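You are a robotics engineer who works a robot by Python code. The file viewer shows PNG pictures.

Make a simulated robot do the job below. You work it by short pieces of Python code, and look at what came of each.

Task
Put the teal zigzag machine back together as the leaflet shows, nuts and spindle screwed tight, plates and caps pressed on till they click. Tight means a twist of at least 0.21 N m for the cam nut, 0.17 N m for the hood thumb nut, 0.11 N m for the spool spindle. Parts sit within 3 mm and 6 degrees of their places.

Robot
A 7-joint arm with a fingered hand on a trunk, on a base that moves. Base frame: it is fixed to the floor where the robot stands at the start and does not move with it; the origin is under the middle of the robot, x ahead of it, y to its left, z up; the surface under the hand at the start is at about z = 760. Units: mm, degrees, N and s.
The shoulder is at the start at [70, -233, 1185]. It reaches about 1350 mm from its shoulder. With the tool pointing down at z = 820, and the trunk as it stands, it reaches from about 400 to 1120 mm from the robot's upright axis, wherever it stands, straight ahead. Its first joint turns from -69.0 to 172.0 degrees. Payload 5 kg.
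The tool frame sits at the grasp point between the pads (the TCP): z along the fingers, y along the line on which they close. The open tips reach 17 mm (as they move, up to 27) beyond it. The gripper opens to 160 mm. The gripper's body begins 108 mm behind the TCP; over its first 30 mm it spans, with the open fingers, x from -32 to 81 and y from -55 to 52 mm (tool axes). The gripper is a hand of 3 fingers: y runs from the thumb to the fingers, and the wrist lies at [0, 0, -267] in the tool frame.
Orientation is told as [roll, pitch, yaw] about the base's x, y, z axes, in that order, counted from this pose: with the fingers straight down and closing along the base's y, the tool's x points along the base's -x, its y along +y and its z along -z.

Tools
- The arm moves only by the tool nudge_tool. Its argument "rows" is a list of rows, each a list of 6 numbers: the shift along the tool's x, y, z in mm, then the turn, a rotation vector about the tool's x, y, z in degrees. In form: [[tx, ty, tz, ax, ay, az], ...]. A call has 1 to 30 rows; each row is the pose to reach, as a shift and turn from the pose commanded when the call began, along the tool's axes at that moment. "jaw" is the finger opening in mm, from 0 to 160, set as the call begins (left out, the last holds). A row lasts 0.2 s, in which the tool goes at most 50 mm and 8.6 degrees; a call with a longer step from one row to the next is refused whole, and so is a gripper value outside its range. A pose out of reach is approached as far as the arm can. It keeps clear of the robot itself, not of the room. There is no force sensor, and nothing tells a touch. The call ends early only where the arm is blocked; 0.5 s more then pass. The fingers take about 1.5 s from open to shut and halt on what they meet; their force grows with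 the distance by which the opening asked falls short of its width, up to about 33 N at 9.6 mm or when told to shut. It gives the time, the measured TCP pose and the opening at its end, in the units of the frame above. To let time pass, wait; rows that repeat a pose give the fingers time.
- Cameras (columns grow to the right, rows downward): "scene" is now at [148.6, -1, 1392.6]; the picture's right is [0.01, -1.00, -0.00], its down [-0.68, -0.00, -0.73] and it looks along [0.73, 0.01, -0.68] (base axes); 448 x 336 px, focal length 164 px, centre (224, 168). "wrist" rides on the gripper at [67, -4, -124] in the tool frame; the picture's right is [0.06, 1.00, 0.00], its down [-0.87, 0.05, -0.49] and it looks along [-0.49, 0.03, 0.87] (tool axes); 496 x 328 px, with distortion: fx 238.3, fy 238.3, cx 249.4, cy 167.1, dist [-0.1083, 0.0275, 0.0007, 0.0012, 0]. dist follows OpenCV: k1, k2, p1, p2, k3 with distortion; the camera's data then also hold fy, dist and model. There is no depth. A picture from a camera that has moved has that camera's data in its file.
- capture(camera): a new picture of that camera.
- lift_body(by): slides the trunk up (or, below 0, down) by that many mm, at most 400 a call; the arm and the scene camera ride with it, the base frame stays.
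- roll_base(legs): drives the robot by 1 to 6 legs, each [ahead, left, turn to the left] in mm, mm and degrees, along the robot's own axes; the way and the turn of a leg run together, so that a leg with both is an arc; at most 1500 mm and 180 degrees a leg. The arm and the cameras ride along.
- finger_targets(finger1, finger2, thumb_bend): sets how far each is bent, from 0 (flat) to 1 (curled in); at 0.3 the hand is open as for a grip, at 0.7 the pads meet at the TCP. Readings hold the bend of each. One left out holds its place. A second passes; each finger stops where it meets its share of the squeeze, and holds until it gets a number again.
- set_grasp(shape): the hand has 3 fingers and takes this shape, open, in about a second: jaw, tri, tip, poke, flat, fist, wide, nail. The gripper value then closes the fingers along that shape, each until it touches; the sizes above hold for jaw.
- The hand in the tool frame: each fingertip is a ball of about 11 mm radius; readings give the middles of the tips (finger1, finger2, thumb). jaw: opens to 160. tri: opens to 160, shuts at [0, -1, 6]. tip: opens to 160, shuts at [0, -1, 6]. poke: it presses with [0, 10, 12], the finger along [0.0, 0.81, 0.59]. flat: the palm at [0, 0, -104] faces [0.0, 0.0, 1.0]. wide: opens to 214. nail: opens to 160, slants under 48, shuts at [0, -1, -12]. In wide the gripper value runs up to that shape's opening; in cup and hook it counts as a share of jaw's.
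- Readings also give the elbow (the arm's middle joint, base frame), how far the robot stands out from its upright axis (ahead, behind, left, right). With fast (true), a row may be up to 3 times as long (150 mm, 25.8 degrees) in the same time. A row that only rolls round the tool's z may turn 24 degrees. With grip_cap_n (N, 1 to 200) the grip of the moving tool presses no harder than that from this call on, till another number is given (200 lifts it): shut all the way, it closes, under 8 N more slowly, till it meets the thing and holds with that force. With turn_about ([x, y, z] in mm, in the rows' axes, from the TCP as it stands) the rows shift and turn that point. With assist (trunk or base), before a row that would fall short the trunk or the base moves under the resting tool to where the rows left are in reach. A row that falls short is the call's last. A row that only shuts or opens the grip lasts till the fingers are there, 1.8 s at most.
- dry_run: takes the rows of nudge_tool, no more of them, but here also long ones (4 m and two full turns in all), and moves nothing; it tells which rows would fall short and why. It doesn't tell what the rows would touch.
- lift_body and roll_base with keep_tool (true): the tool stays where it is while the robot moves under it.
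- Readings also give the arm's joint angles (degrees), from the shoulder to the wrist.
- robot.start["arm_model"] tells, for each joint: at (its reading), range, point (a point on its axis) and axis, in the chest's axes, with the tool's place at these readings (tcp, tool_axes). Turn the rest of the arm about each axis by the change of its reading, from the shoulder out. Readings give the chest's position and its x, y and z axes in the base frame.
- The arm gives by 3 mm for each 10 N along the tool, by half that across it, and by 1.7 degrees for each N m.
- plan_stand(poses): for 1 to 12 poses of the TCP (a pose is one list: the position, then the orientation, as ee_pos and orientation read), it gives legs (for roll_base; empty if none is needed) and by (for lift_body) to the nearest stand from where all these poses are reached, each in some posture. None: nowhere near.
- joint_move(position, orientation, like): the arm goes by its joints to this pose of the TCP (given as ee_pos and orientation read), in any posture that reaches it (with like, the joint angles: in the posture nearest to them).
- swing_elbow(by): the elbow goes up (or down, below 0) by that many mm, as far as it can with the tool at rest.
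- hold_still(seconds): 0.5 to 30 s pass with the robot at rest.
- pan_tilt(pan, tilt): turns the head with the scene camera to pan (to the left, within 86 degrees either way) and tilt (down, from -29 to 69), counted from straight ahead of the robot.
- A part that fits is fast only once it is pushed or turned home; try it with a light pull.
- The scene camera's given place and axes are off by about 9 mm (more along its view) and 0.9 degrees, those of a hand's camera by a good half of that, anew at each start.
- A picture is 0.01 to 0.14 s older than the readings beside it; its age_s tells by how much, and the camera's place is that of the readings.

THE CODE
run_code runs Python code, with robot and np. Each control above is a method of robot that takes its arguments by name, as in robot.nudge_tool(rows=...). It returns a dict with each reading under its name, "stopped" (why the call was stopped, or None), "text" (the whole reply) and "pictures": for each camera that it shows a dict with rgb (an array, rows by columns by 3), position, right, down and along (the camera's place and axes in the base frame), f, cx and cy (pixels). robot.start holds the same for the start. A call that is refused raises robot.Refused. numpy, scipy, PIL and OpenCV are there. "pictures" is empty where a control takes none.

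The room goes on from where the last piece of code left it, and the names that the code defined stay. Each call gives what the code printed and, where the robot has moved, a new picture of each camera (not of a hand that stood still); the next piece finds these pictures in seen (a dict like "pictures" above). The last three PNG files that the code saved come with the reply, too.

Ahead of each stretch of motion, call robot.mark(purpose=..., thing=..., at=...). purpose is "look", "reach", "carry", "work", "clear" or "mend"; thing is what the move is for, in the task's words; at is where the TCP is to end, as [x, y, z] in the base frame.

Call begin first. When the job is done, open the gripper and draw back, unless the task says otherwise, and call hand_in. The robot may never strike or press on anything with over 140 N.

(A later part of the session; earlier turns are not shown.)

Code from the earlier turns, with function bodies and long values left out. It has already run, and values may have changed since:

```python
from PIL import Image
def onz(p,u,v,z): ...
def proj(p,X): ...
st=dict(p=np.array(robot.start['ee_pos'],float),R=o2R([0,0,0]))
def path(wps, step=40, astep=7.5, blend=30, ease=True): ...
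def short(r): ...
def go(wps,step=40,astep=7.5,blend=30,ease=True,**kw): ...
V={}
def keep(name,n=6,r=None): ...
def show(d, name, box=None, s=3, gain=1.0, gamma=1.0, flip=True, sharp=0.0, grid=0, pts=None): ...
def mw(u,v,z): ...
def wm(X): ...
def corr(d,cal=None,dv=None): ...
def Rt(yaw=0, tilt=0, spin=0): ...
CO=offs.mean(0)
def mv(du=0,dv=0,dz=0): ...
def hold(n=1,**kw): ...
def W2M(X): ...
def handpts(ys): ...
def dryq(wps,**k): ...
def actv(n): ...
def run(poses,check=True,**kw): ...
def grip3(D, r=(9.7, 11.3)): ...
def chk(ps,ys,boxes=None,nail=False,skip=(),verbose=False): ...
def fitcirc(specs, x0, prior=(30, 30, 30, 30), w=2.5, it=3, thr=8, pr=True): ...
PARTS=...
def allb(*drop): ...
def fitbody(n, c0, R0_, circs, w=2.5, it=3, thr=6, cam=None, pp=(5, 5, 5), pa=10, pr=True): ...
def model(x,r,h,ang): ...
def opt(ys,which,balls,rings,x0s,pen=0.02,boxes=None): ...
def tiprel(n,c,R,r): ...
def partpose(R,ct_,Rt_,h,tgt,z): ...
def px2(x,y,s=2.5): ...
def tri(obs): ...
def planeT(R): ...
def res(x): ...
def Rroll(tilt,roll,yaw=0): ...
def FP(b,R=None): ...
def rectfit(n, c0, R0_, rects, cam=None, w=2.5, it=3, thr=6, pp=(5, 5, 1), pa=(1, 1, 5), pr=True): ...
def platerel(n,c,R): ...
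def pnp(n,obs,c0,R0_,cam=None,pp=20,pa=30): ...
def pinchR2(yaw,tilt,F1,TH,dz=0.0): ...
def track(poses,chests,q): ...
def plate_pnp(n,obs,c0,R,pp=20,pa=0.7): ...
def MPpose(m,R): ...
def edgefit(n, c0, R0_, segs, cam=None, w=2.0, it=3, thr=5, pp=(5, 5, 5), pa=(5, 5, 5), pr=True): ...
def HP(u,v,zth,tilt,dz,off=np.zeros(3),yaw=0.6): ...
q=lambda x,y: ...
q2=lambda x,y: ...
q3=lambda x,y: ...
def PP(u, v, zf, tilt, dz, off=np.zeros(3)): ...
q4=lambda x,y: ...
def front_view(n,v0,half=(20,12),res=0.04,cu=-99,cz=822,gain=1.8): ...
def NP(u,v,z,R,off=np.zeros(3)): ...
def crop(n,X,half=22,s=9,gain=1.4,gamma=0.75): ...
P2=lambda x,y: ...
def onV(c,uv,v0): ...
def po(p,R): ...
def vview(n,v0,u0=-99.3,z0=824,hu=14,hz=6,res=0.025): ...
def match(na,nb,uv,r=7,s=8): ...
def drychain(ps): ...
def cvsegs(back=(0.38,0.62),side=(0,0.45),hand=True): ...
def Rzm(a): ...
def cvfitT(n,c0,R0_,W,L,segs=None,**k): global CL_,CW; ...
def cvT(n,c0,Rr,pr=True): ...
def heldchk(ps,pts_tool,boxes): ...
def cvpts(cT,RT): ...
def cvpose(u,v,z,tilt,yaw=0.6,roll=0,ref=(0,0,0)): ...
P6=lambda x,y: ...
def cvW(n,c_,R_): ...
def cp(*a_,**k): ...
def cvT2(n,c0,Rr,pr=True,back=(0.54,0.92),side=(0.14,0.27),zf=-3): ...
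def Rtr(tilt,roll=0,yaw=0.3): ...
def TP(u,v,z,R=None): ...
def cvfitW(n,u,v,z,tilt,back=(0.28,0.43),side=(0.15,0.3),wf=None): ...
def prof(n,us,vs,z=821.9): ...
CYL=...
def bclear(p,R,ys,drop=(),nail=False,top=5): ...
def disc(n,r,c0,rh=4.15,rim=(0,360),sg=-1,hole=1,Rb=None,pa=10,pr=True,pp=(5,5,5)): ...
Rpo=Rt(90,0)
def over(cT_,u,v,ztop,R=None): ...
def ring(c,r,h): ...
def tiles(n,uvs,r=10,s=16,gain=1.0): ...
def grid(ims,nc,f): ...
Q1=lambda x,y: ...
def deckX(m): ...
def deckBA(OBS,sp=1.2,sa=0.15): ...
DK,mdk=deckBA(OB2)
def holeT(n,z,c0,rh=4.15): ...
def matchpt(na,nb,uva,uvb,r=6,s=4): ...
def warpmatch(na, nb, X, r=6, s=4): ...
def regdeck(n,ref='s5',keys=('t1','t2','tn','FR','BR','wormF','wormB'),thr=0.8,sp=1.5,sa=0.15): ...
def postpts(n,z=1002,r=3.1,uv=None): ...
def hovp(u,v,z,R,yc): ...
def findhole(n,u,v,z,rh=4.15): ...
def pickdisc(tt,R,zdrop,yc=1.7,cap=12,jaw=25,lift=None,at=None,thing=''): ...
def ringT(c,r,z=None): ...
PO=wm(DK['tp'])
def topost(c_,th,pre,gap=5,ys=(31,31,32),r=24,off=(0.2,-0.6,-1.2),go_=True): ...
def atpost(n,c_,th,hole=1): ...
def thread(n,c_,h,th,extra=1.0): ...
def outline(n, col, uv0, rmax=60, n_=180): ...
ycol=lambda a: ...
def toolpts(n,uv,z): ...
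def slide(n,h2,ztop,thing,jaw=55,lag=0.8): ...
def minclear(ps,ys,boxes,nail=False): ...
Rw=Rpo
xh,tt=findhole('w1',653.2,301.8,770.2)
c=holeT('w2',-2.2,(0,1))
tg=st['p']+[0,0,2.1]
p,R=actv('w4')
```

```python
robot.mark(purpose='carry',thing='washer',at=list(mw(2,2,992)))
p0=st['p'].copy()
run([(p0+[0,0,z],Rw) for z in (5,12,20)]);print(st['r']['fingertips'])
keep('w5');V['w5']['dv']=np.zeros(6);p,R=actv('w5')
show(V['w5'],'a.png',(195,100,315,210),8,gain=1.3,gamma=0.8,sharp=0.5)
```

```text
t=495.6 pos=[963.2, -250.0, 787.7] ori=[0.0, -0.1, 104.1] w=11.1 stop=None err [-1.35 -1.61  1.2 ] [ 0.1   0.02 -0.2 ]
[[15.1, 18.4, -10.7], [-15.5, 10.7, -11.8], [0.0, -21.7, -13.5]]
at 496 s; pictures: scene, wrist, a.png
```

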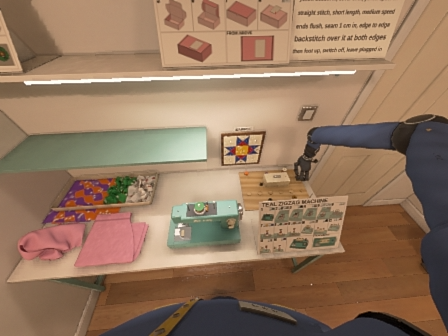

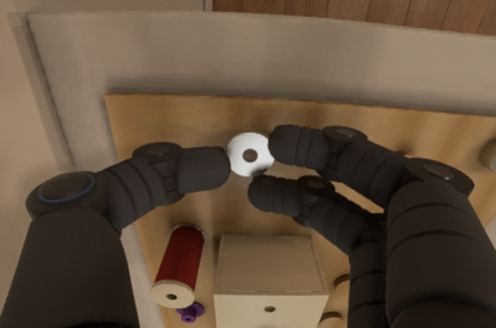

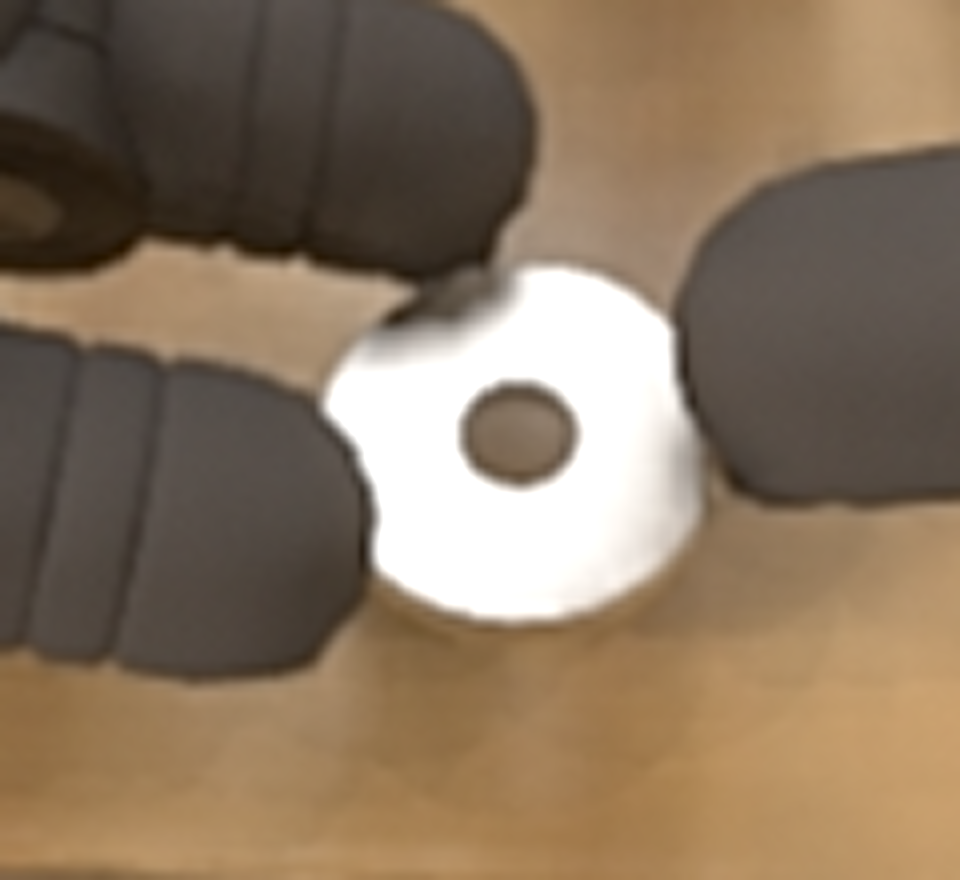

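```python
wc=[(4.15,0,0,360,0),(13.95,0,45,95,0),(13.95,0,225,330,0),(13.95,0,150,172,0)]
for n in ('w4','w5'):
    cw,Rwt,pts=fitbody(n,np.array([2.7,0.5,-2.5]),planeT(actv(n)[1]),wc,pp=(3,3,1.5),pa=10)
show(V['w5'],'a.png',(215,120,285,190),13,gain=1.0,gamma=1.0,sharp=0.3,pts=pts)
```

```text
w4 d [ 0.58 -0.33  0.82 -0.07  0.22] n [36, 13, 27, 6] res [-0.04, -0.01, 0.06, -0.05] c [ 3.03 -0.08 -3.32] axis [-0.   -0.01 -1.  ]
w5 d [-0.1  -0.23  0.22 -0.63 -1.1 ] n [36, 13, 27, 6] res [-0.14, 0.04, 0.07, 0.09] c [ 2.93  0.6  -2.72] axis [-0.01  0.02 -1.  ]
at 496 s; pictures: a.png
```

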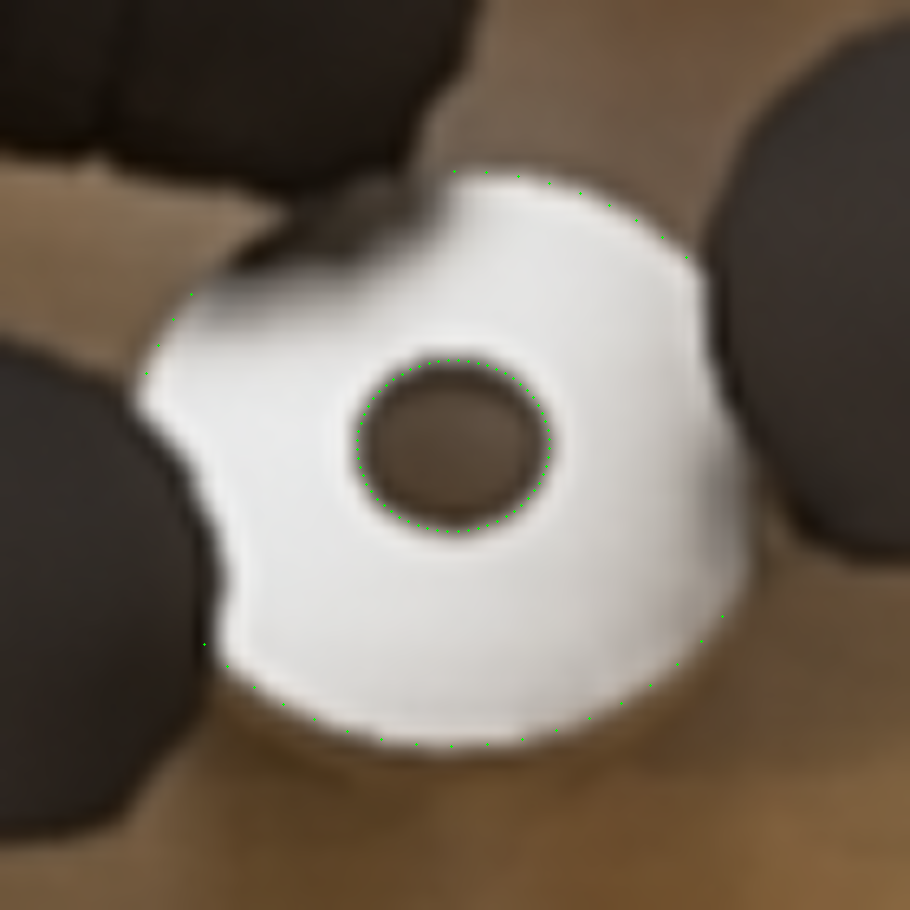

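```python
c=cw.copy()
hv=over(c,PO[0]+0.6,PO[1]-0.5,1002+3+4.5)
wps=[(mw(640,290,865),Rpo),(mw(330,140,1030),Rpo),(mw(105,30,1056),Rpo),(hv[0]+mv(6,0,36),Rpo),hv]
ps=path(wps,step=36,astep=7,blend=45);chk(ps,(17,17,22),allb(),nail=True);heldchk(ps,ring(c,14,3),allb());print(dryq(wps))
assert minclear(ps,(17,17,22),allb(),True)>5
run(ps)
def atpostw(n,c_,circs,th):
    keep(n);regdeck(n);c2,R2,pts=fitbody(n,c_,planeT(actv(n)[1]),circs,pp=(3,3,0.4),pa=6);p,R=actv(n);h=wm(p+R@c2);print('hole',h.round(2),'post',PO.round(2),'gap %.1f'%(h[2]-th-1002),st['r']['fingertips'])
    show(V[n],'a.png',(200,105,300,205),9,gain=1.0,sharp=0.5,pts=np.r_[pts,postpts(n)]);return c2,h
c,h=atpostw('w6',c,wc,3)
```

```text
25 rows [(10.2, 'post', 'th0', 24), (19.1, 'stack', 'th0', 24), (23.1, 'stud1', 'f20', 24), (28.7, 'stud2', 'f10', 21), (30.1, 'pin', 'th0', 24), (39.9, 'board', 'th0', 0), (43.4, 'worm', 'f10', 24)]
held [(5.2, 'post', 24), (18.5, 'stack', 24), (26.1, 'pin', 24), (26.4, 'stud2', 21), (34.7, 'stud1', 24), (39.4, 'board', 0)]
ok
t=501.7 pos=[514.3, 311.3, 1007.4] ori=[0.0, -0.1, 104.1] w=10.1 stop=None err [-0.25  2.23  0.62] [ 0.1   0.02 -0.2 ]
w6 dv [-0.4   1.42  0.73  0.04  0.05 -0.08] {'t1': 0.85, 't2': 0.97, 'tn': 0.98, 'wormF': 0.97, 'wormB': 0.96} res [-0.2  0.1  0.   0.   0.1 -0.  -0.1 -0.4  0.1  0.2]
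w6 d [ 0.2  -0.24  0.22  1.21  2.19] n [36, 13, 26, 6] res [-0.12, 0.18, 0.11, -0.06] c [ 3.17  0.41 -2.95] axis [ 0.02 -0.04 -1.  ]
hole [   1.79    2.25 1010.8 ] post [   2.14    2.12 1002.02] gap 5.8 [[14.9, 17.6, -11.3], [-14.9, 10.3, -10.4], [0.0, -21.9, -12.2]]
at 502 s; pictures: scene, wrist, a.png
```

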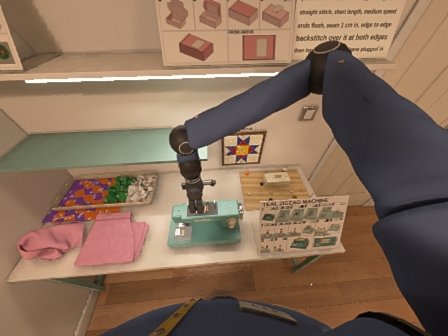

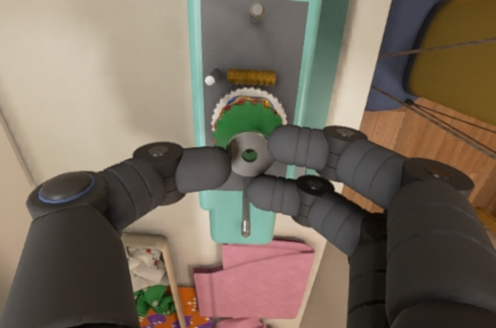

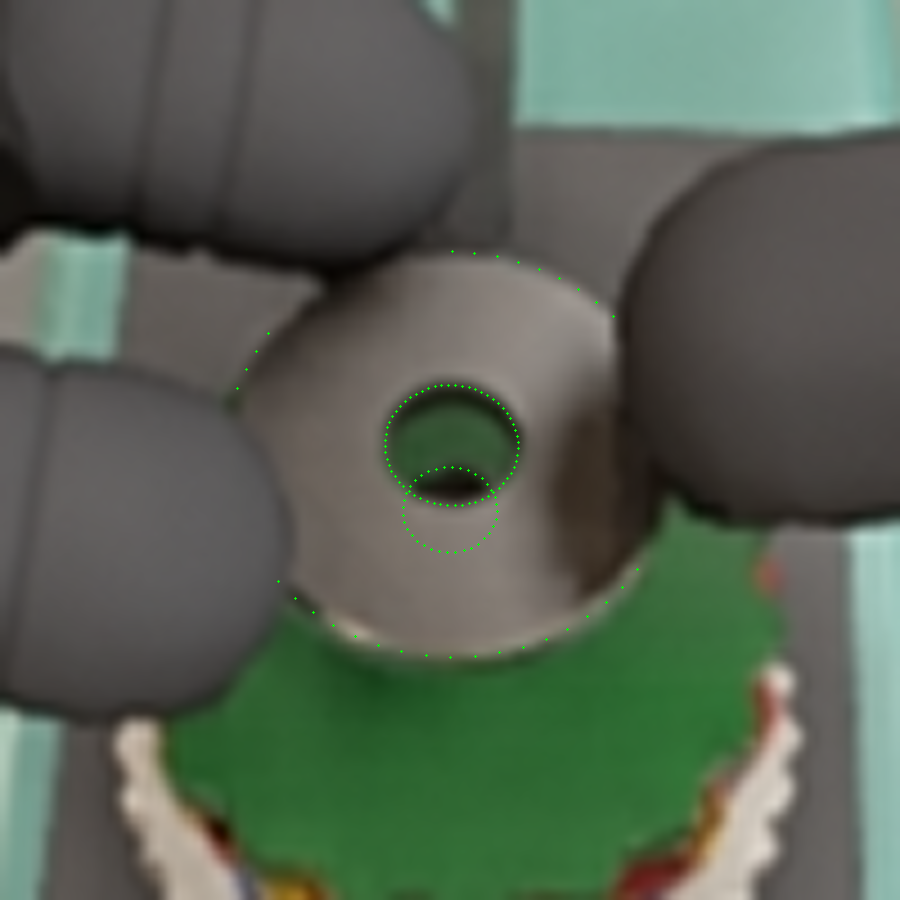

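```python
p1=st['p']+mv(0.4,-0.5,0)
run([(p1+[0,0,-z],Rpo) for z in (3.5,6.5,9.3)])
c,h=atpostw('w7',c,wc,3)
```

```text
t=502.7 pos=[514.3, 309.0, 997.9] ori=[0.0, -0.1, 104.1] w=10.4 stop=None err [0.14 0.44 0.42] [ 0.1   0.02 -0.2 ]
w7 dv [-1.03  0.12  0.44 -0.02  0.04  0.01] {'t1': 0.61, 't2': 0.94, 'tn': 0.97, 'wormF': 0.96, 'wormB': 0.96} res [ 0.   0.1 -0.1 -0.1  0.1 -0.1  0.   0.2]
w7 d [0.19 0.14 0.35 7.39 4.08] n [33, 13, 26, 6] res [-0.28, 0.15, -0.04, 0.09] c [ 3.03  0.21 -3.3 ] axis [ 0.13 -0.07 -0.99]
hole [   2.54    2.39 1001.26] post [   2.14    2.12 1002.02] gap -3.7 [[14.9, 17.6, -11.3], [-15.0, 9.5, -11.8], [0.0, -21.9, -12.2]]
at 503 s; pictures: scene, wrist, a.png
```

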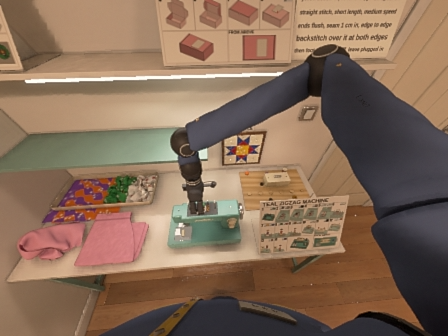

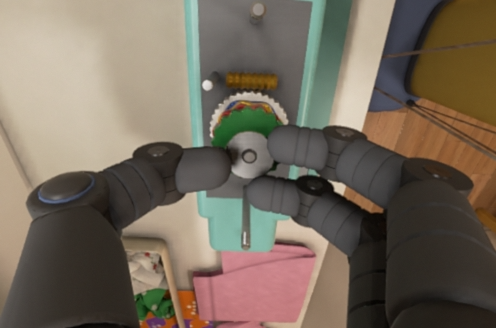

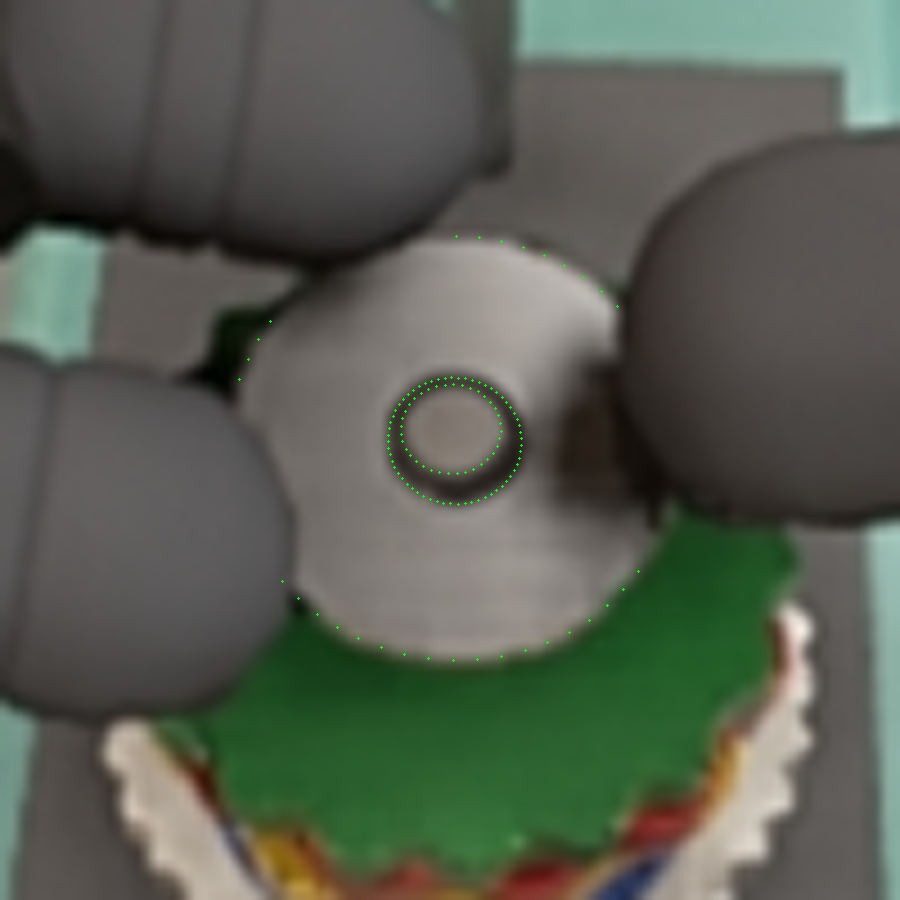

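```python
p1=st['p']+mv(-0.6,-0.2,0)
run([(p1+[0,0,-z],Rpo) for z in (3,6.2,8.6)]);keep('w8a')
robot.mark(purpose='clear',thing='washer',at=list(st['p']+[0,0,50]))
hold(2,jaw=40);keep('w8');regdeck('w8',thr=0.75)
show(V['w8a'],'a.png',(190,95,310,205),8,gain=1.0,sharp=0.5);show(V['w8'],'b.png',(190,95,310,205),8,gain=1.0,sharp=0.5)
```

```text
t=503.6 pos=[514.4, 309.2, 989.0] ori=[0.0, 0.0, 104.1] w=10.4 stop=None err [0.58 0.11 0.12] [ 0.   0.  -0.2]
t=505.0 pos=[513.7, 309.0, 987.7] ori=[0.0, -0.1, 104.1] w=37.8 stop=None err [-0.12 -0.09 -1.18] [ 0.1   0.02 -0.2 ]
w8 dv [ 0.38  0.51  1.29  0.15  0.05 -0.07] {'t1': 0.47, 't2': 0.95, 'tn': 0.97, 'wormF': 0.88, 'wormB': 0.93} res [ 0.  -0.  -0.1 -0.2 -0.1  0.2  0.2  0.2]
at 505 s; pictures: scene, wrist, a.png, b.png
```

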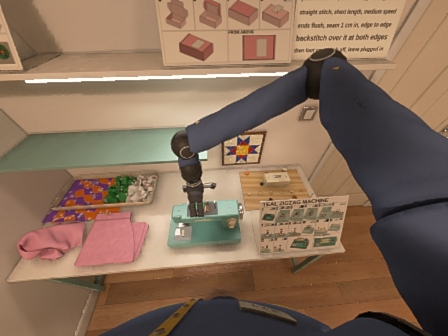

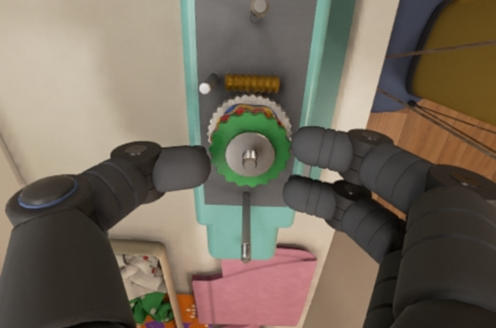

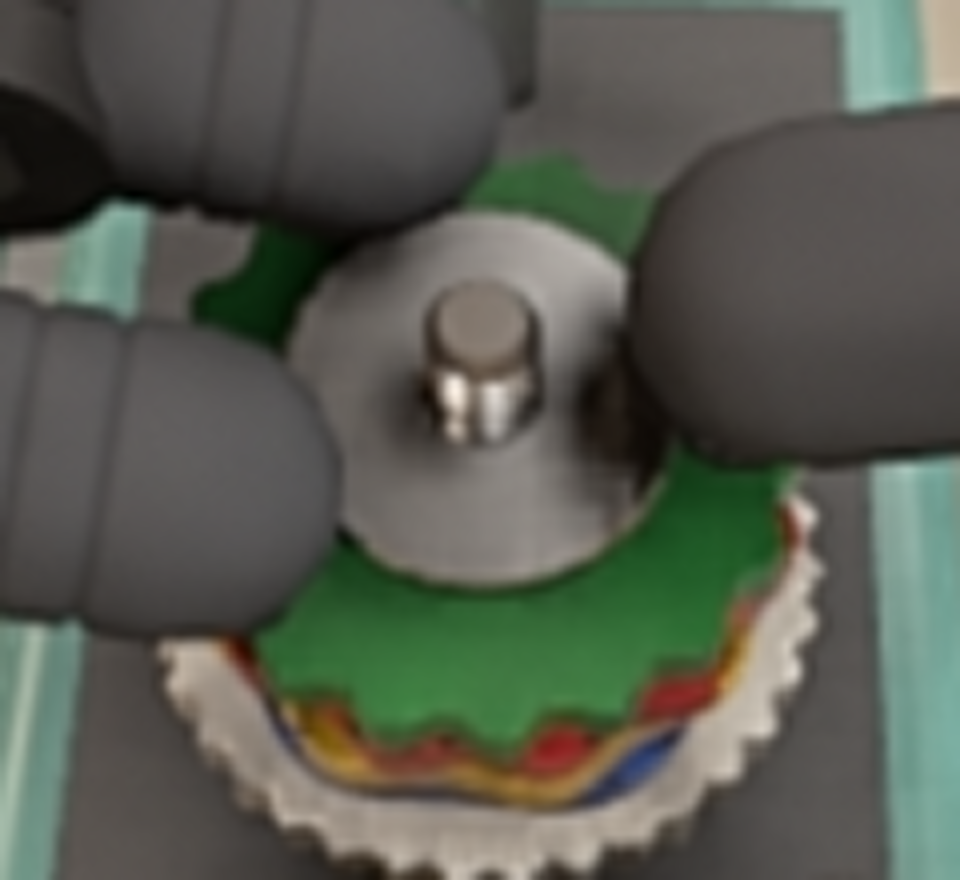

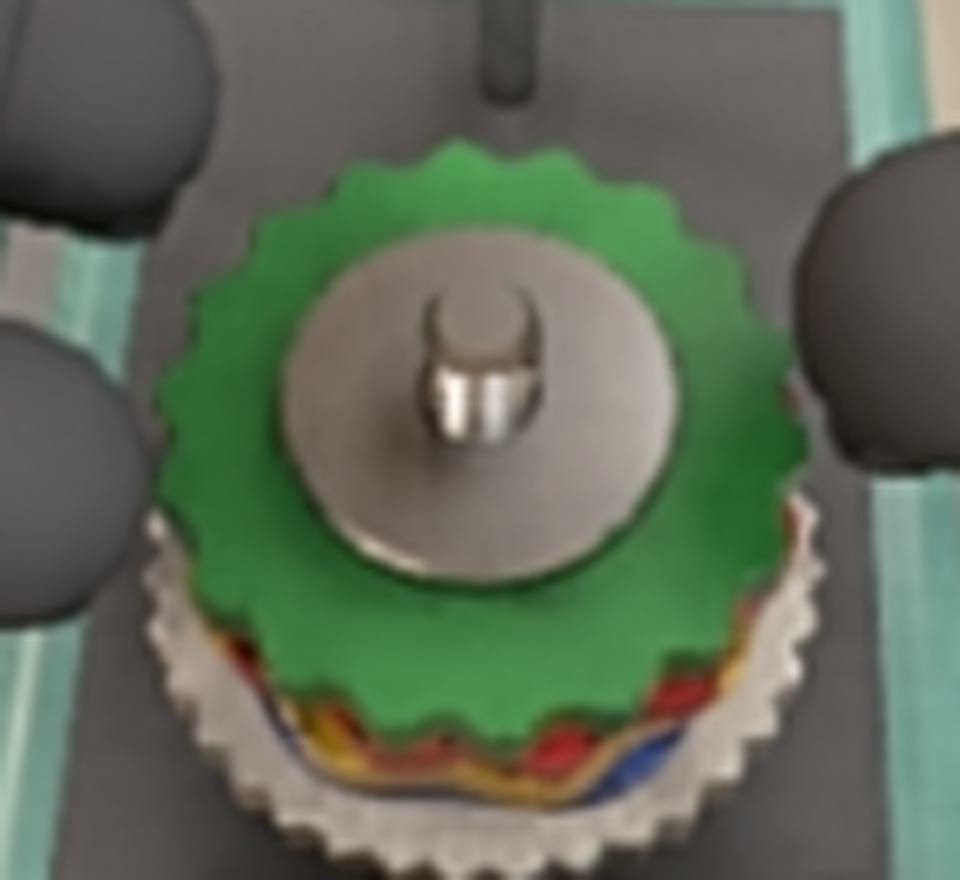

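```python
x=fitcirc({'w8':(60,300,0)},[PO[0],PO[1],991,13.95],prior=(0.3,0.3,5,0.05))
def gallery(X,half,maxd=330,k=8,file='a.png',gain=1.2,gamma=0.85,names=None,skip=()):
    ims=[]
    for n,d in V.items():
        if (names and n not in names) or n in skip: continue
        try:
            c_=corr(d);uv=proj(c_,X)[0];dist=np.linalg.norm(X-c_['position'])
            if 8<uv[0]<488 and 8<uv[1]<320 and dist<maxd and (X-c_['position'])@np.array(c_['along'])>50:
                u0,v0=int(uv[0]),int(uv[1])
                infinger=(v0>135 and (u0<205 or u0>290) and (v0>135+0.6*abs(u0-250)-45) and 20<u0 and not(140<u0<350 and v0>215))
                if names or not infinger: ims.append((dist,n))
        except Exception as e: pass
    ims.sort();print([(round(a_),n) for a_,n in ims])
    L=[crop(n,X,half,gain=gain,gamma=gamma) for _,n in ims[:k]]
    while len(L)%4: L.append(np.zeros_like(L[0]))
    Image.fromarray(np.vstack([np.hstack(L[i:i+4]) for i in range(0,len(L),4)])).save(file)
gallery(mw(576.5,143.2,774),24,k=12)
print(grip3(30),grip3(26))
yc,yf,yt=grip3(30)
for zt in (1008,1000):
    out=[]
    for yaw in range(-30,220,10):
        R=Rt(yaw,0);p=mw(PO[0],PO[1],zt+5.5)-R@np.array([0,yc,0]);P_,r_,nm=handpts((yf,yf,yt));m=W2M(p+P_@R.T)
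        dd=[]
        for (u,v,r,zz) in ((-49.85,2.23,3,1020.6),(71.9,2.9,3,1020.6)):
            dr=np.hypot(m[:,0]-u,m[:,1]-v)-r;dz=m[:,2]-zz;dd.append((np.where((dr>0)&(dz>0),np.hypot(dr,dz),np.maximum(dr,dz))-r_).min())
        out.append('%d:%.0f/%.0f'%(yaw,*dd))
    print(zt,' '.join(out))
```

```text
circle [  1.44   2.28 989.95  13.9 ] D=27.8 n [48] rms px 0.12
[(161, 'b4'), (164, 'u2'), (167, 'b3'), (172, 'u1'), (185, 'b5'), (205, 'b2'), (211, 'u12'), (213, 'u11'), (252, 'p8'), (284, 'c2'), (319, 'c1')]
(np.float64(2.83814492565244), np.float64(22.46185507434756), np.float64(-23.46185507434756)) (np.float64(3.1310505342501305), np.float64(20.16894946574987), np.float64(-21.16894946574987))
1008 -30:-0/29 -20:-2/25 -10:1/22 0:6/20 10:1/21 20:-2/24 30:-0/29 40:5/34 50:12/40 60:17/45 70:21/50 80:25/49 90:29/45 100:33/41 110:35/38 120:30/32 130:25/25 140:19/20 150:14/16 160:9/14 170:6/16 180:5/20 190:6/16 200:10/15 210:14/15
1000 -30:-2/27 -20:-5/21 -10:-2/17 0:5/16 10:-2/17 20:-5/21 30:-2/26 40:4/32 50:11/38 60:17/44 70:21/50 80:25/49 90:29/45 100:33/41 110:35/38 120:30/32 130:24/25 140:18/18 150:12/14 160:7/12 170:3/13 180:1/18 190:3/14 200:7/12 210:12/13
at 505 s; pictures: a.png
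```

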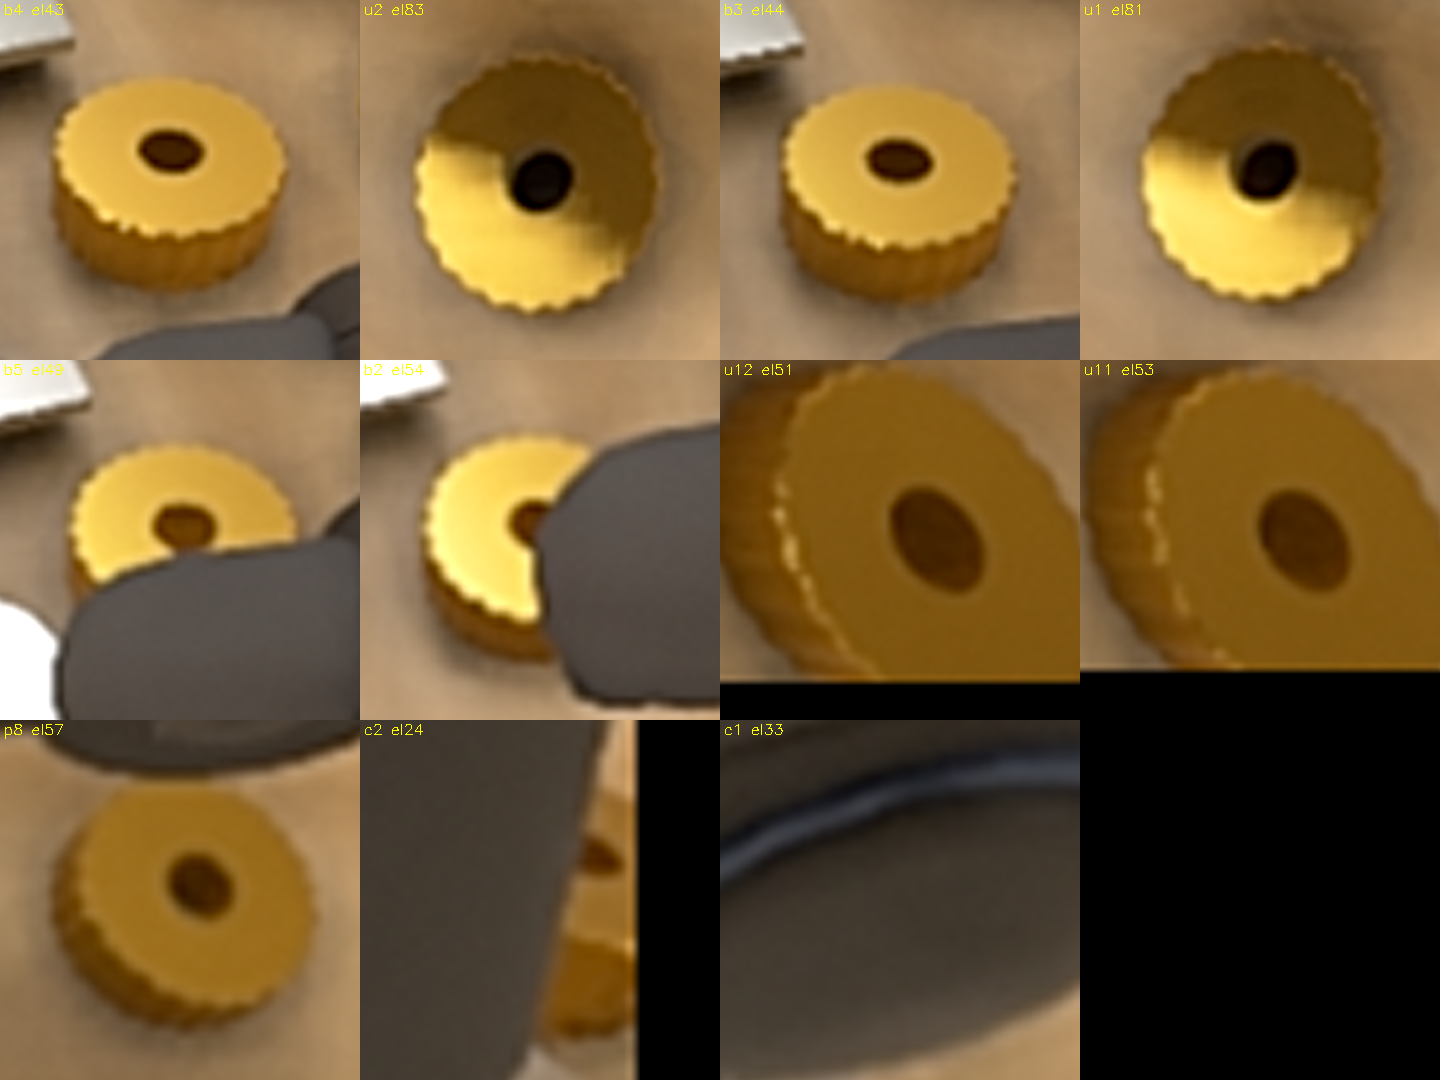

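```python
for n in ('b4','b3'):
    xt=fitcirc({n:(0,360,0)},[577,143,777,4.15],prior=(5,5,0.001,0.5))
    xo=fitcirc({n:(0,360,0)},[xt[0],xt[1],777,15],prior=(0.3,0.3,0.001,1))
    cam=wm(V[n]['position']);az=np.degrees(np.arctan2(cam[1]-143,cam[0]-577))
    xb=fitcirc({n:(az-50,az+50,0)},[xt[0],xt[1],767,xo[3]],prior=(0.001,0.001,4,0.001))
for n in ('u1','u2'):
    xt=fitcirc({n:(0,360,0)},[577,144,777,4.15],prior=(5,5,0.001,0.5));xo=fitcirc({n:(0,360,0)},[xt[0],xt[1],777,15],prior=(1,1,0.001,1))
for yaw in range(-30,211,15):
    R=Rt(yaw,0);p=hovp(576.8,144,784,R,2.8);print(yaw,bclear(p,R,(31,31,32),drop=('brass',),top=3),dryq([(p,R)]) if yaw%30==0 else '')
for yaw in (160,120,45):
    R=Rt(yaw,0);print(yaw,dryq([(mw(2,2,1015),R)]))
```

```text
circle [574.07 142.53 777.     4.19] D=8.4 n [72] rms px 0.10
circle [574.17 142.39 777.    14.58] D=29.2 n [72] rms px 0.33
circle [574.07 142.53 765.76  14.58] D=29.2 n [18] rms px 0.31
circle [576.05 142.94 777.     4.23] D=8.5 n [72] rms px 0.11
circle [576.15 142.83 777.    14.67] D=29.3 n [72] rms px 0.30
circle [576.05 142.94 765.72  14.67] D=29.3 n [18] rms px 0.44
circle [577.19 144.13 777.     3.71] D=7.4 n [72] rms px 0.68
circle [576.73 144.47 777.    14.44] D=28.9 n [69] rms px 0.35
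circle [576.95 142.79 777.     3.73] D=7.5 n [70] rms px 0.55
circle [576.44 143.   777.    14.38] D=28.8 n [72] rms px 0.37
-30 [(3.6, 'ped3', 'f20'), (6.3, 'ped', 'f10'), (7.1, 'spindle2', 'th2')] ok
-15 [(0.9, 'ped', 'f10'), (1.4, 'spindle2', 'th2'), (11.7, 'ped3', 'f20')] 
0 [(-0.8, 'ped', 'f10'), (10.0, 'spindle2', 'th2'), (20.0, 'ped3', 'f20')] ok
15 [(1.7, 'ped', 'f10'), (25.4, 'spindle2', 'th2'), (26.1, 'spindle', 'th0')] 
30 [(2.6, 'ped', 'f20'), (17.8, 'ped3', 'th0'), (34.6, 'spindle', 'th0')] ok
45 [(-0.6, 'ped', 'f20'), (8.9, 'ped3', 'th0'), (39.9, 'spindle2', 'cam')] 
60 [(0.1, 'ped3', 'th0'), (0.2, 'ped', 'f20'), (39.2, 'spindle2', 'cam')] ok
75 [(-6.7, 'ped3', 'th0'), (5.1, 'ped', 'f20'), (30.6, 'hood', 'th2')] 
90 [(-8.3, 'ped3', 'th0'), (12.0, 'ped', 'f20'), (23.9, 'hood', 'th2')] ok
105 [(-6.7, 'ped3', 'th0'), (20.1, 'ped', 'f20'), (25.5, 'hood', 'th2')] 
120 [(0.1, 'ped3', 'th0'), (22.7, 'spindle', 'f11'), (23.9, 'spindle2', 'f12')] ok
135 [(8.8, 'ped3', 'th0'), (11.9, 'spindle2', 'f12'), (16.4, 'spindle', 'f11')] 
150 [(6.6, 'spindle2', 'f12'), (12.9, 'spindle', 'f11'), (17.7, 'ped3', 'th0')] ok
165 [(10.0, 'ped', 'th0'), (11.5, 'spindle2', 'f22'), (16.2, 'spindle', 'f11')] 
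180 [(2.1, 'ped', 'th0'), (6.6, 'spindle2', 'f22'), (13.9, 'spindle', 'f21')] ok
195 [(-3.1, 'ped', 'th0'), (11.7, 'ped3', 'f10'), (13.9, 'spindle', 'f21')] 
210 [(-3.6, 'ped', 'th0'), (3.7, 'ped3', 'f10'), (21.3, 'spindle', 'f21')] ok
160 ok
120 ok
45 ok
at 505 s; pictures: scene, wrist
```

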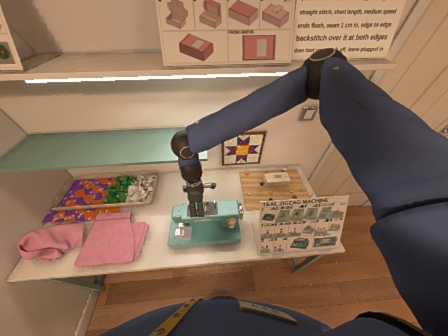

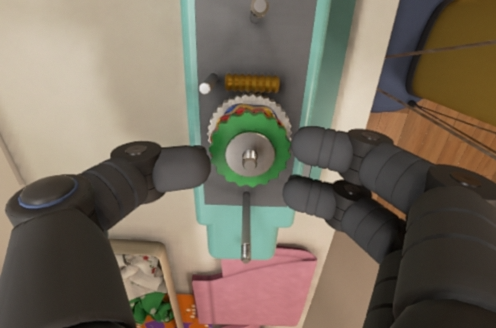

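```python
PARTS['stack']=((-22,-22,956),(26,26,990))
Rn=Rt(133,0);g0=hovp(576.6,143.4,784,Rn,2.8);hv=g0+[0,0,38]
up=st['p']+[0,0,55]
sv=st['p'].copy();st['p']=up
wps=[(mw(100,45,1062),Rt(95,0)),(mw(330,135,1035),Rt(112,0)),(hv+mv(-30,12,95),Rt(131,0)),(hv+mv(-2,1,30),Rn),(hv,Rn)]
ps=path(wps,step=45,astep=7.5,blend=45);st['p']=sv
chk(ps,(29,29,31),allb());chk(ps[:7],(91,91,92),allb());chk([(up,Rpo)],(91,91,92),allb())
for dz in (38,25,12,0): print(dz,bclear(g0+[0,0,dz],Rn,(29,29,31),drop=('brass',),top=4))
print(dryq([(up,Rpo)]+wps))
```

```text
17 rows [(15.8, 'stud2', 'f10', 1), (19.3, 'spindle2', 'f11', 16), (27.2, 'brass', 'th0', 16), (32.0, 'post', 'f20', 0), (38.9, 'board', 'th0', 16), (40.6, 'spindle', 'f10', 16), (41.5, 'stack', 'f20', 0)]
7 rows [(28.3, 'leaflet', 'f20', 6), (48.2, 'stud2', 'f20', 2), (61.4, 'sp', 'f20', 4), (65.9, 'stack', 'f20', 1), (66.3, 'shelf', 'th1', 2), (71.3, 'wheel', 'f20', 5), (75.7, 'post', 'f20', 0)]
1 rows [(71.4, 'stack', 'th0', 0), (74.9, 'pin', 'th0', 0), (79.3, 'post', 'th0', 0), (83.1, 'arm', 'th0', 0), (83.6, 'stud1', 'f20', 0), (93.8, 'worm', 'f10', 0), (95.0, 'stud2', 'f10', 0)]
38 [(19.3, 'spindle2', 'f11'), (34.2, 'ped3', 'th0'), (40.6, 'spindle', 'f10'), (45.0, 'ped2', 'th0')]
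25 [(15.3, 'spindle2', 'f12'), (23.0, 'ped3', 'th0'), (33.0, 'spindle', 'f10'), (36.3, 'ped2', 'th0')]
12 [(13.4, 'ped3', 'th0'), (14.0, 'spindle2', 'f12'), (25.3, 'spindle', 'f11'), (29.9, 'ped2', 'th0')]
0 [(8.3, 'ped3', 'th0'), (14.0, 'spindle2', 'f12'), (18.2, 'spindle', 'f11'), (26.3, 'ped2', 'th0')]
ok
at 505 s; pictures: scene, wrist
```

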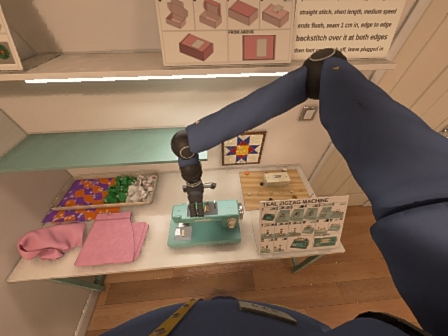

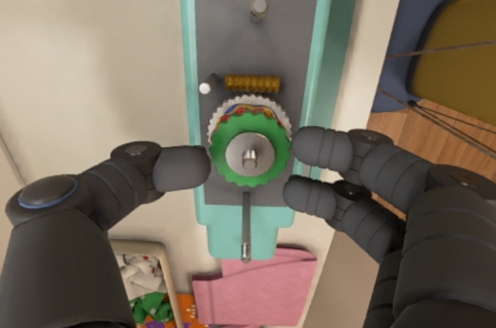

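```python
up=st['p']+[0,0,62]
go([(up,Rpo)],step=35)
robot.mark(purpose='reach',thing='cam nut',at=list(g0))
r=robot.set_grasp(shape='jaw');print(short(r))
wps[0]=(mw(100,45,1066),Rt(95,0))
ps=path(wps,step=45,astep=7.5,blend=45);assert minclear(ps,(29,29,31),allb())>14
run(ps,jaw=36,grip_cap_n=12);print(st['r']['fingertips'],st['r']['joint angles'])
keep('x1');xh,tt=findhole('x1',576.6,143.4,778.3,rh=4.2);print(xh)
xo=fitcirc({'x1':(0,360,0)},[xh[0],xh[1],778.3,14.6],prior=(1,1,0.001,1))
show(V['x1'],'a.png',None,2.5)
```

```text
t=506.1 pos=[515.2, 309.2, 1049.7] ori=[-0.1, -0.1, 104.1] w=38.4 stop=None err [ 1.38  0.11 -1.18] [ 0.12 -0.07 -0.2 ]
t=507.0 pos=[515.1, 308.9, 1049.6] ori=[0.0, -0.1, 104.1] w=158.6 stop=None
t=511.1 pos=[795.2, -211.9, 821.7] ori=[0.0, 0.3, 147.0] w=36.5 stop=None err [-0.13  0.73 -0.3 ] [-0.16 -0.25 -0.3 ]
[[14.6, 28.2, 5.7], [-15.1, 28.7, 6.4], [0.5, -30.0, 4.6]] [86.0, 51.1, -122.1, 91.9, -54.9, -4.3, -96.6]
circle [577.72 142.49 778.3    4.18] D=8.4 n [72] rms px 0.08
in tool [-0.59  3.35 44.42]
[577.72 142.49 778.3    4.18]
circle [577.84 142.8  778.3   14.78] D=29.6 n [71] rms px 0.49
at 511 s; pictures: scene, wrist, a.png
```

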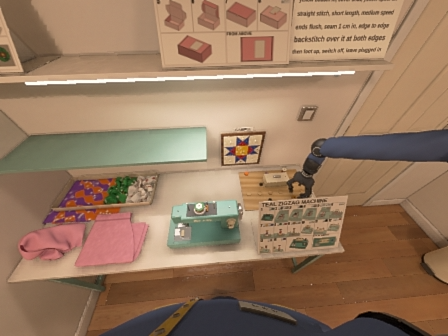

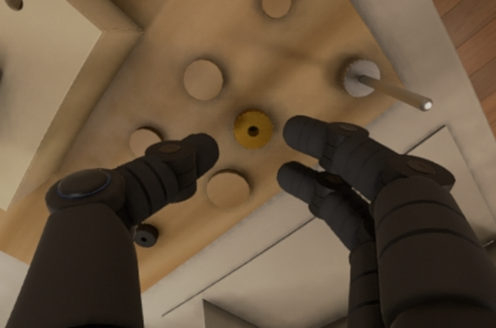

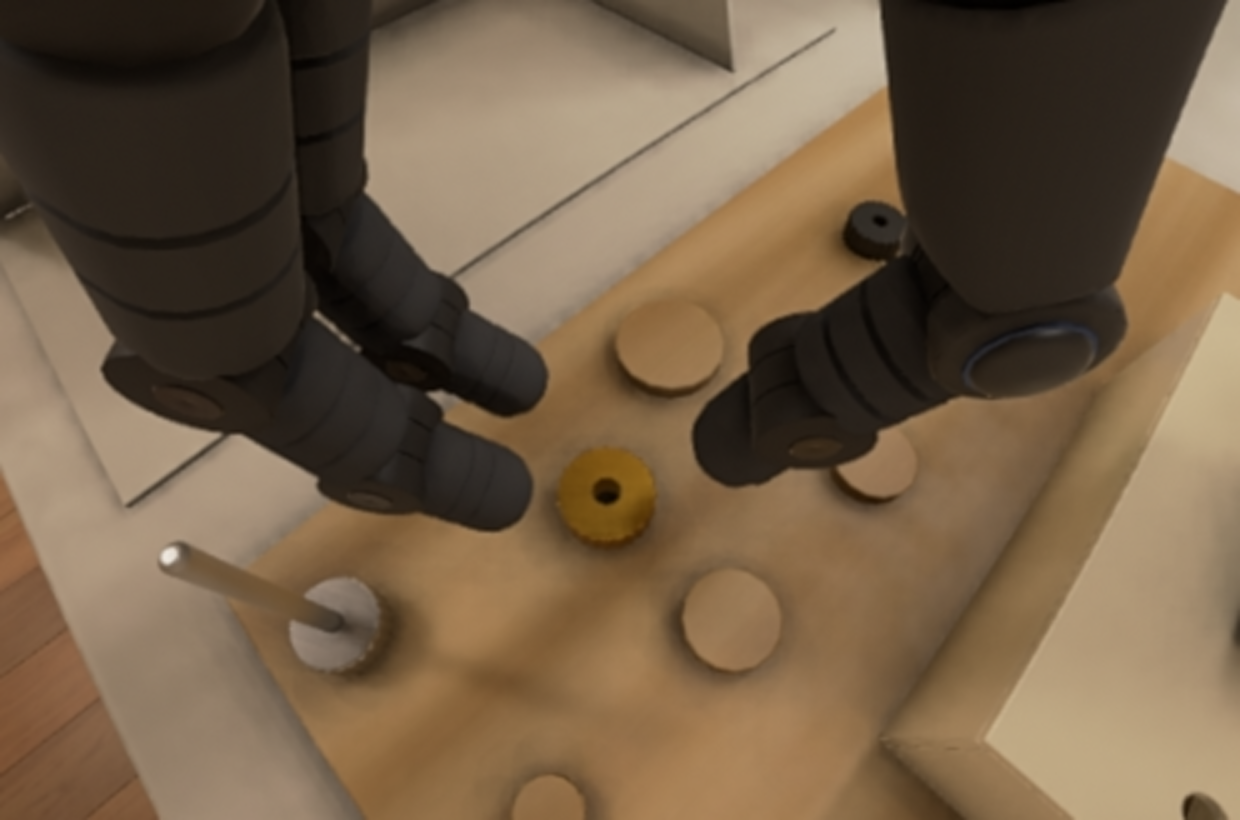

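```python
d=corr(V['x1']);sb=wm(onz(d,*P2(335,622),782));print('spindle base',sb)
for z in (845,848,851,854): print(wm(onz(d,*P2(174,556),z)).round(1))
assert abs(sb[0]-657)<4 and abs(sb[1]-119)<5
tg=pickdisc(tt,Rn,822-782.8,yc=2.8,jaw=10,at=mw(2,2,1012),thing='cam nut',lift=mv(-3,2,0))
keep('x2');V['x2']['dv']=np.zeros(6)
nc=[(4.2,0,0,360,0),(14.7,0,40,110,0),(14.7,0,235,325,0)]
c,Rc,pts=fitbody('x2',np.array([0,2.8,6.]),planeT(actv('x2')[1]),nc,pp=(3,3,1.0),pa=6);print(st['r']['fingertips'])
show(V['x2'],'a.png',(205,105,305,205),9,gain=1.5,gamma=0.85,sharp=0.4,pts=pts)
```

```text
spindle base [657.32 120.37 782.  ]
[658.8 117.4 845. ]
[657.6 119.6 848. ]
[656.5 121.7 851. ]
[655.3 123.9 854. ]
t=512.1 pos=[793.6, -212.9, 786.5] ori=[0.0, 0.1, 147.0] w=37.0 stop=None err [-0.94 -0.13  3.7 ] [-0.05 -0.08 -0.3 ]
t=512.8 pos=[793.9, -213.0, 786.3] ori=[-0.2, 0.0, 147.0] w=24.2 stop=None err [-0.64 -0.23  3.5 ] [ 0.17 -0.11 -0.3 ]
[[15.3, 20.5, 5.4], [-14.8, 19.9, 4.5], [0.7, -23.1, 4.4]]
t=514.1 pos=[795.4, -210.0, 814.2] ori=[0.1, 0.1, 147.0] w=23.9 stop=None err [-0.33 -0.63  1.4 ] [-0.14 -0.03 -0.3 ]
x2 d [-0.56 -1.1  -0.6   0.13  0.77] n [36, 18, 14] res [-0.14, 0.13, -0.03] c [1.1  3.36 6.6 ] axis [ 0.01 -0.01 -1.  ]
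[[15.3, 20.5, 5.4], [-14.8, 19.7, 5.0], [0.3, -20.7, 4.6]]
at 514 s; pictures: scene, wrist, a.png
```

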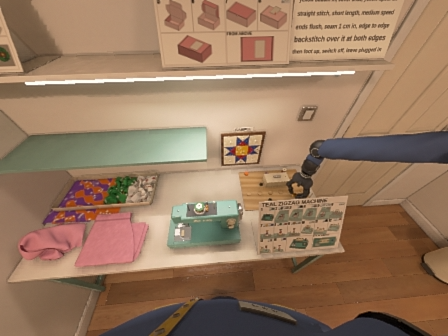

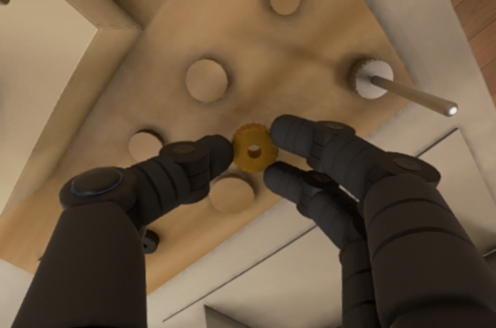

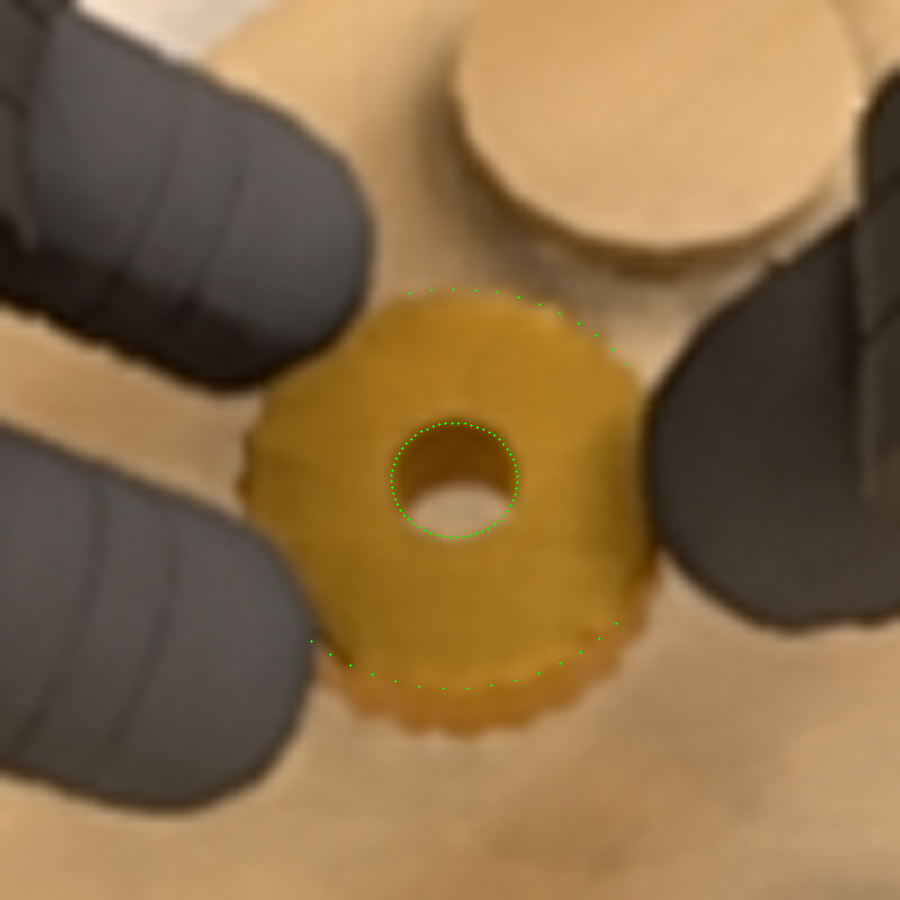

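```python
PARTS.pop('brass');CYL.pop('brass')
c=np.array([0.9,3.36,7.0]);NH=11.2
Rs=Rt(152,0)
hv=over(c,PO[0]+0.3,PO[1]-0.3,1002+NH+4,Rs)
wps=[(mw(552,148,900),Rn),(mw(320,140,1045),Rt(140,0)),(mw(105,40,1070),Rt(149,0)),(hv[0]+mv(6,2,36),Rs),hv]
ps=path(wps,step=42,astep=7,blend=42);chk(ps,(20,20,21),allb());heldchk(ps,ring(c,15,NH),allb());print(dryq(wps))
assert minclear(ps,(20,20,21),allb())>8
run(ps);print(st['r']['joint angles'],st['r']['fingertips'])
keep('x3');regdeck('x3',keys=list(DK.keys()));print(DK.keys())
show(V['x3'],'a.png',None,2.5,pts=proj(corr(V['x3']),np.array(list(DK.values()))))
```

```text
19 rows [(11.1, 'post', 'th0', 18), (13.3, 'stud1', 'th0', 18), (17.8, 'stack', 'th0', 18), (19.2, 'stud2', 'f11', 18), (21.6, 'pin', 'f10', 18), (34.2, 'spindle2', 'f11', 0), (40.8, 'worm', 'f10', 18)]
held [(5.7, 'post', 18), (16.0, 'stack', 18), (25.1, 'pin', 18), (25.5, 'stud2', 15), (33.4, 'stud1', 18), (40.4, 'worm', 18)]
ok
t=519.0 pos=[514.8, 310.9, 1025.6] ori=[0.2, -0.1, 166.3] w=10.3 stop=None err [0.07 1.01 1.4 ] [-0.17  0.14  0.  ]
[97.2, 6.6, -110.2, 116.3, -69.8, -1.9, -48.4] [[15.5, 14.7, 5.7], [-14.8, 15.4, 5.6], [0.1, -17.3, 4.6]]
x3 dv [-0.9  -0.14  0.65 -0.03  0.06  0.04] {'FL': 0.25, 'FR': 0.98, 'BL': 0.97, 'BR': 0.98, 't1': 0.22, 'b1': 0.19, 't2': -0.04, 'b2': 0.27, 'tp': -0.13, 'bp': 0.15, 'tn': 0.66, 'wormF': 0.66, 'wormB': 0.66} res [ 0.1  0.1  0.  -0.  -0.1 -0. ]
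dict_keys(['FL', 'FR', 'BL', 'BR', 't1', 'b1', 't2', 'b2', 'tp', 'bp', 'tn', 'wormF', 'wormB'])
at 519 s; pictures: scene, wrist, a.png
```

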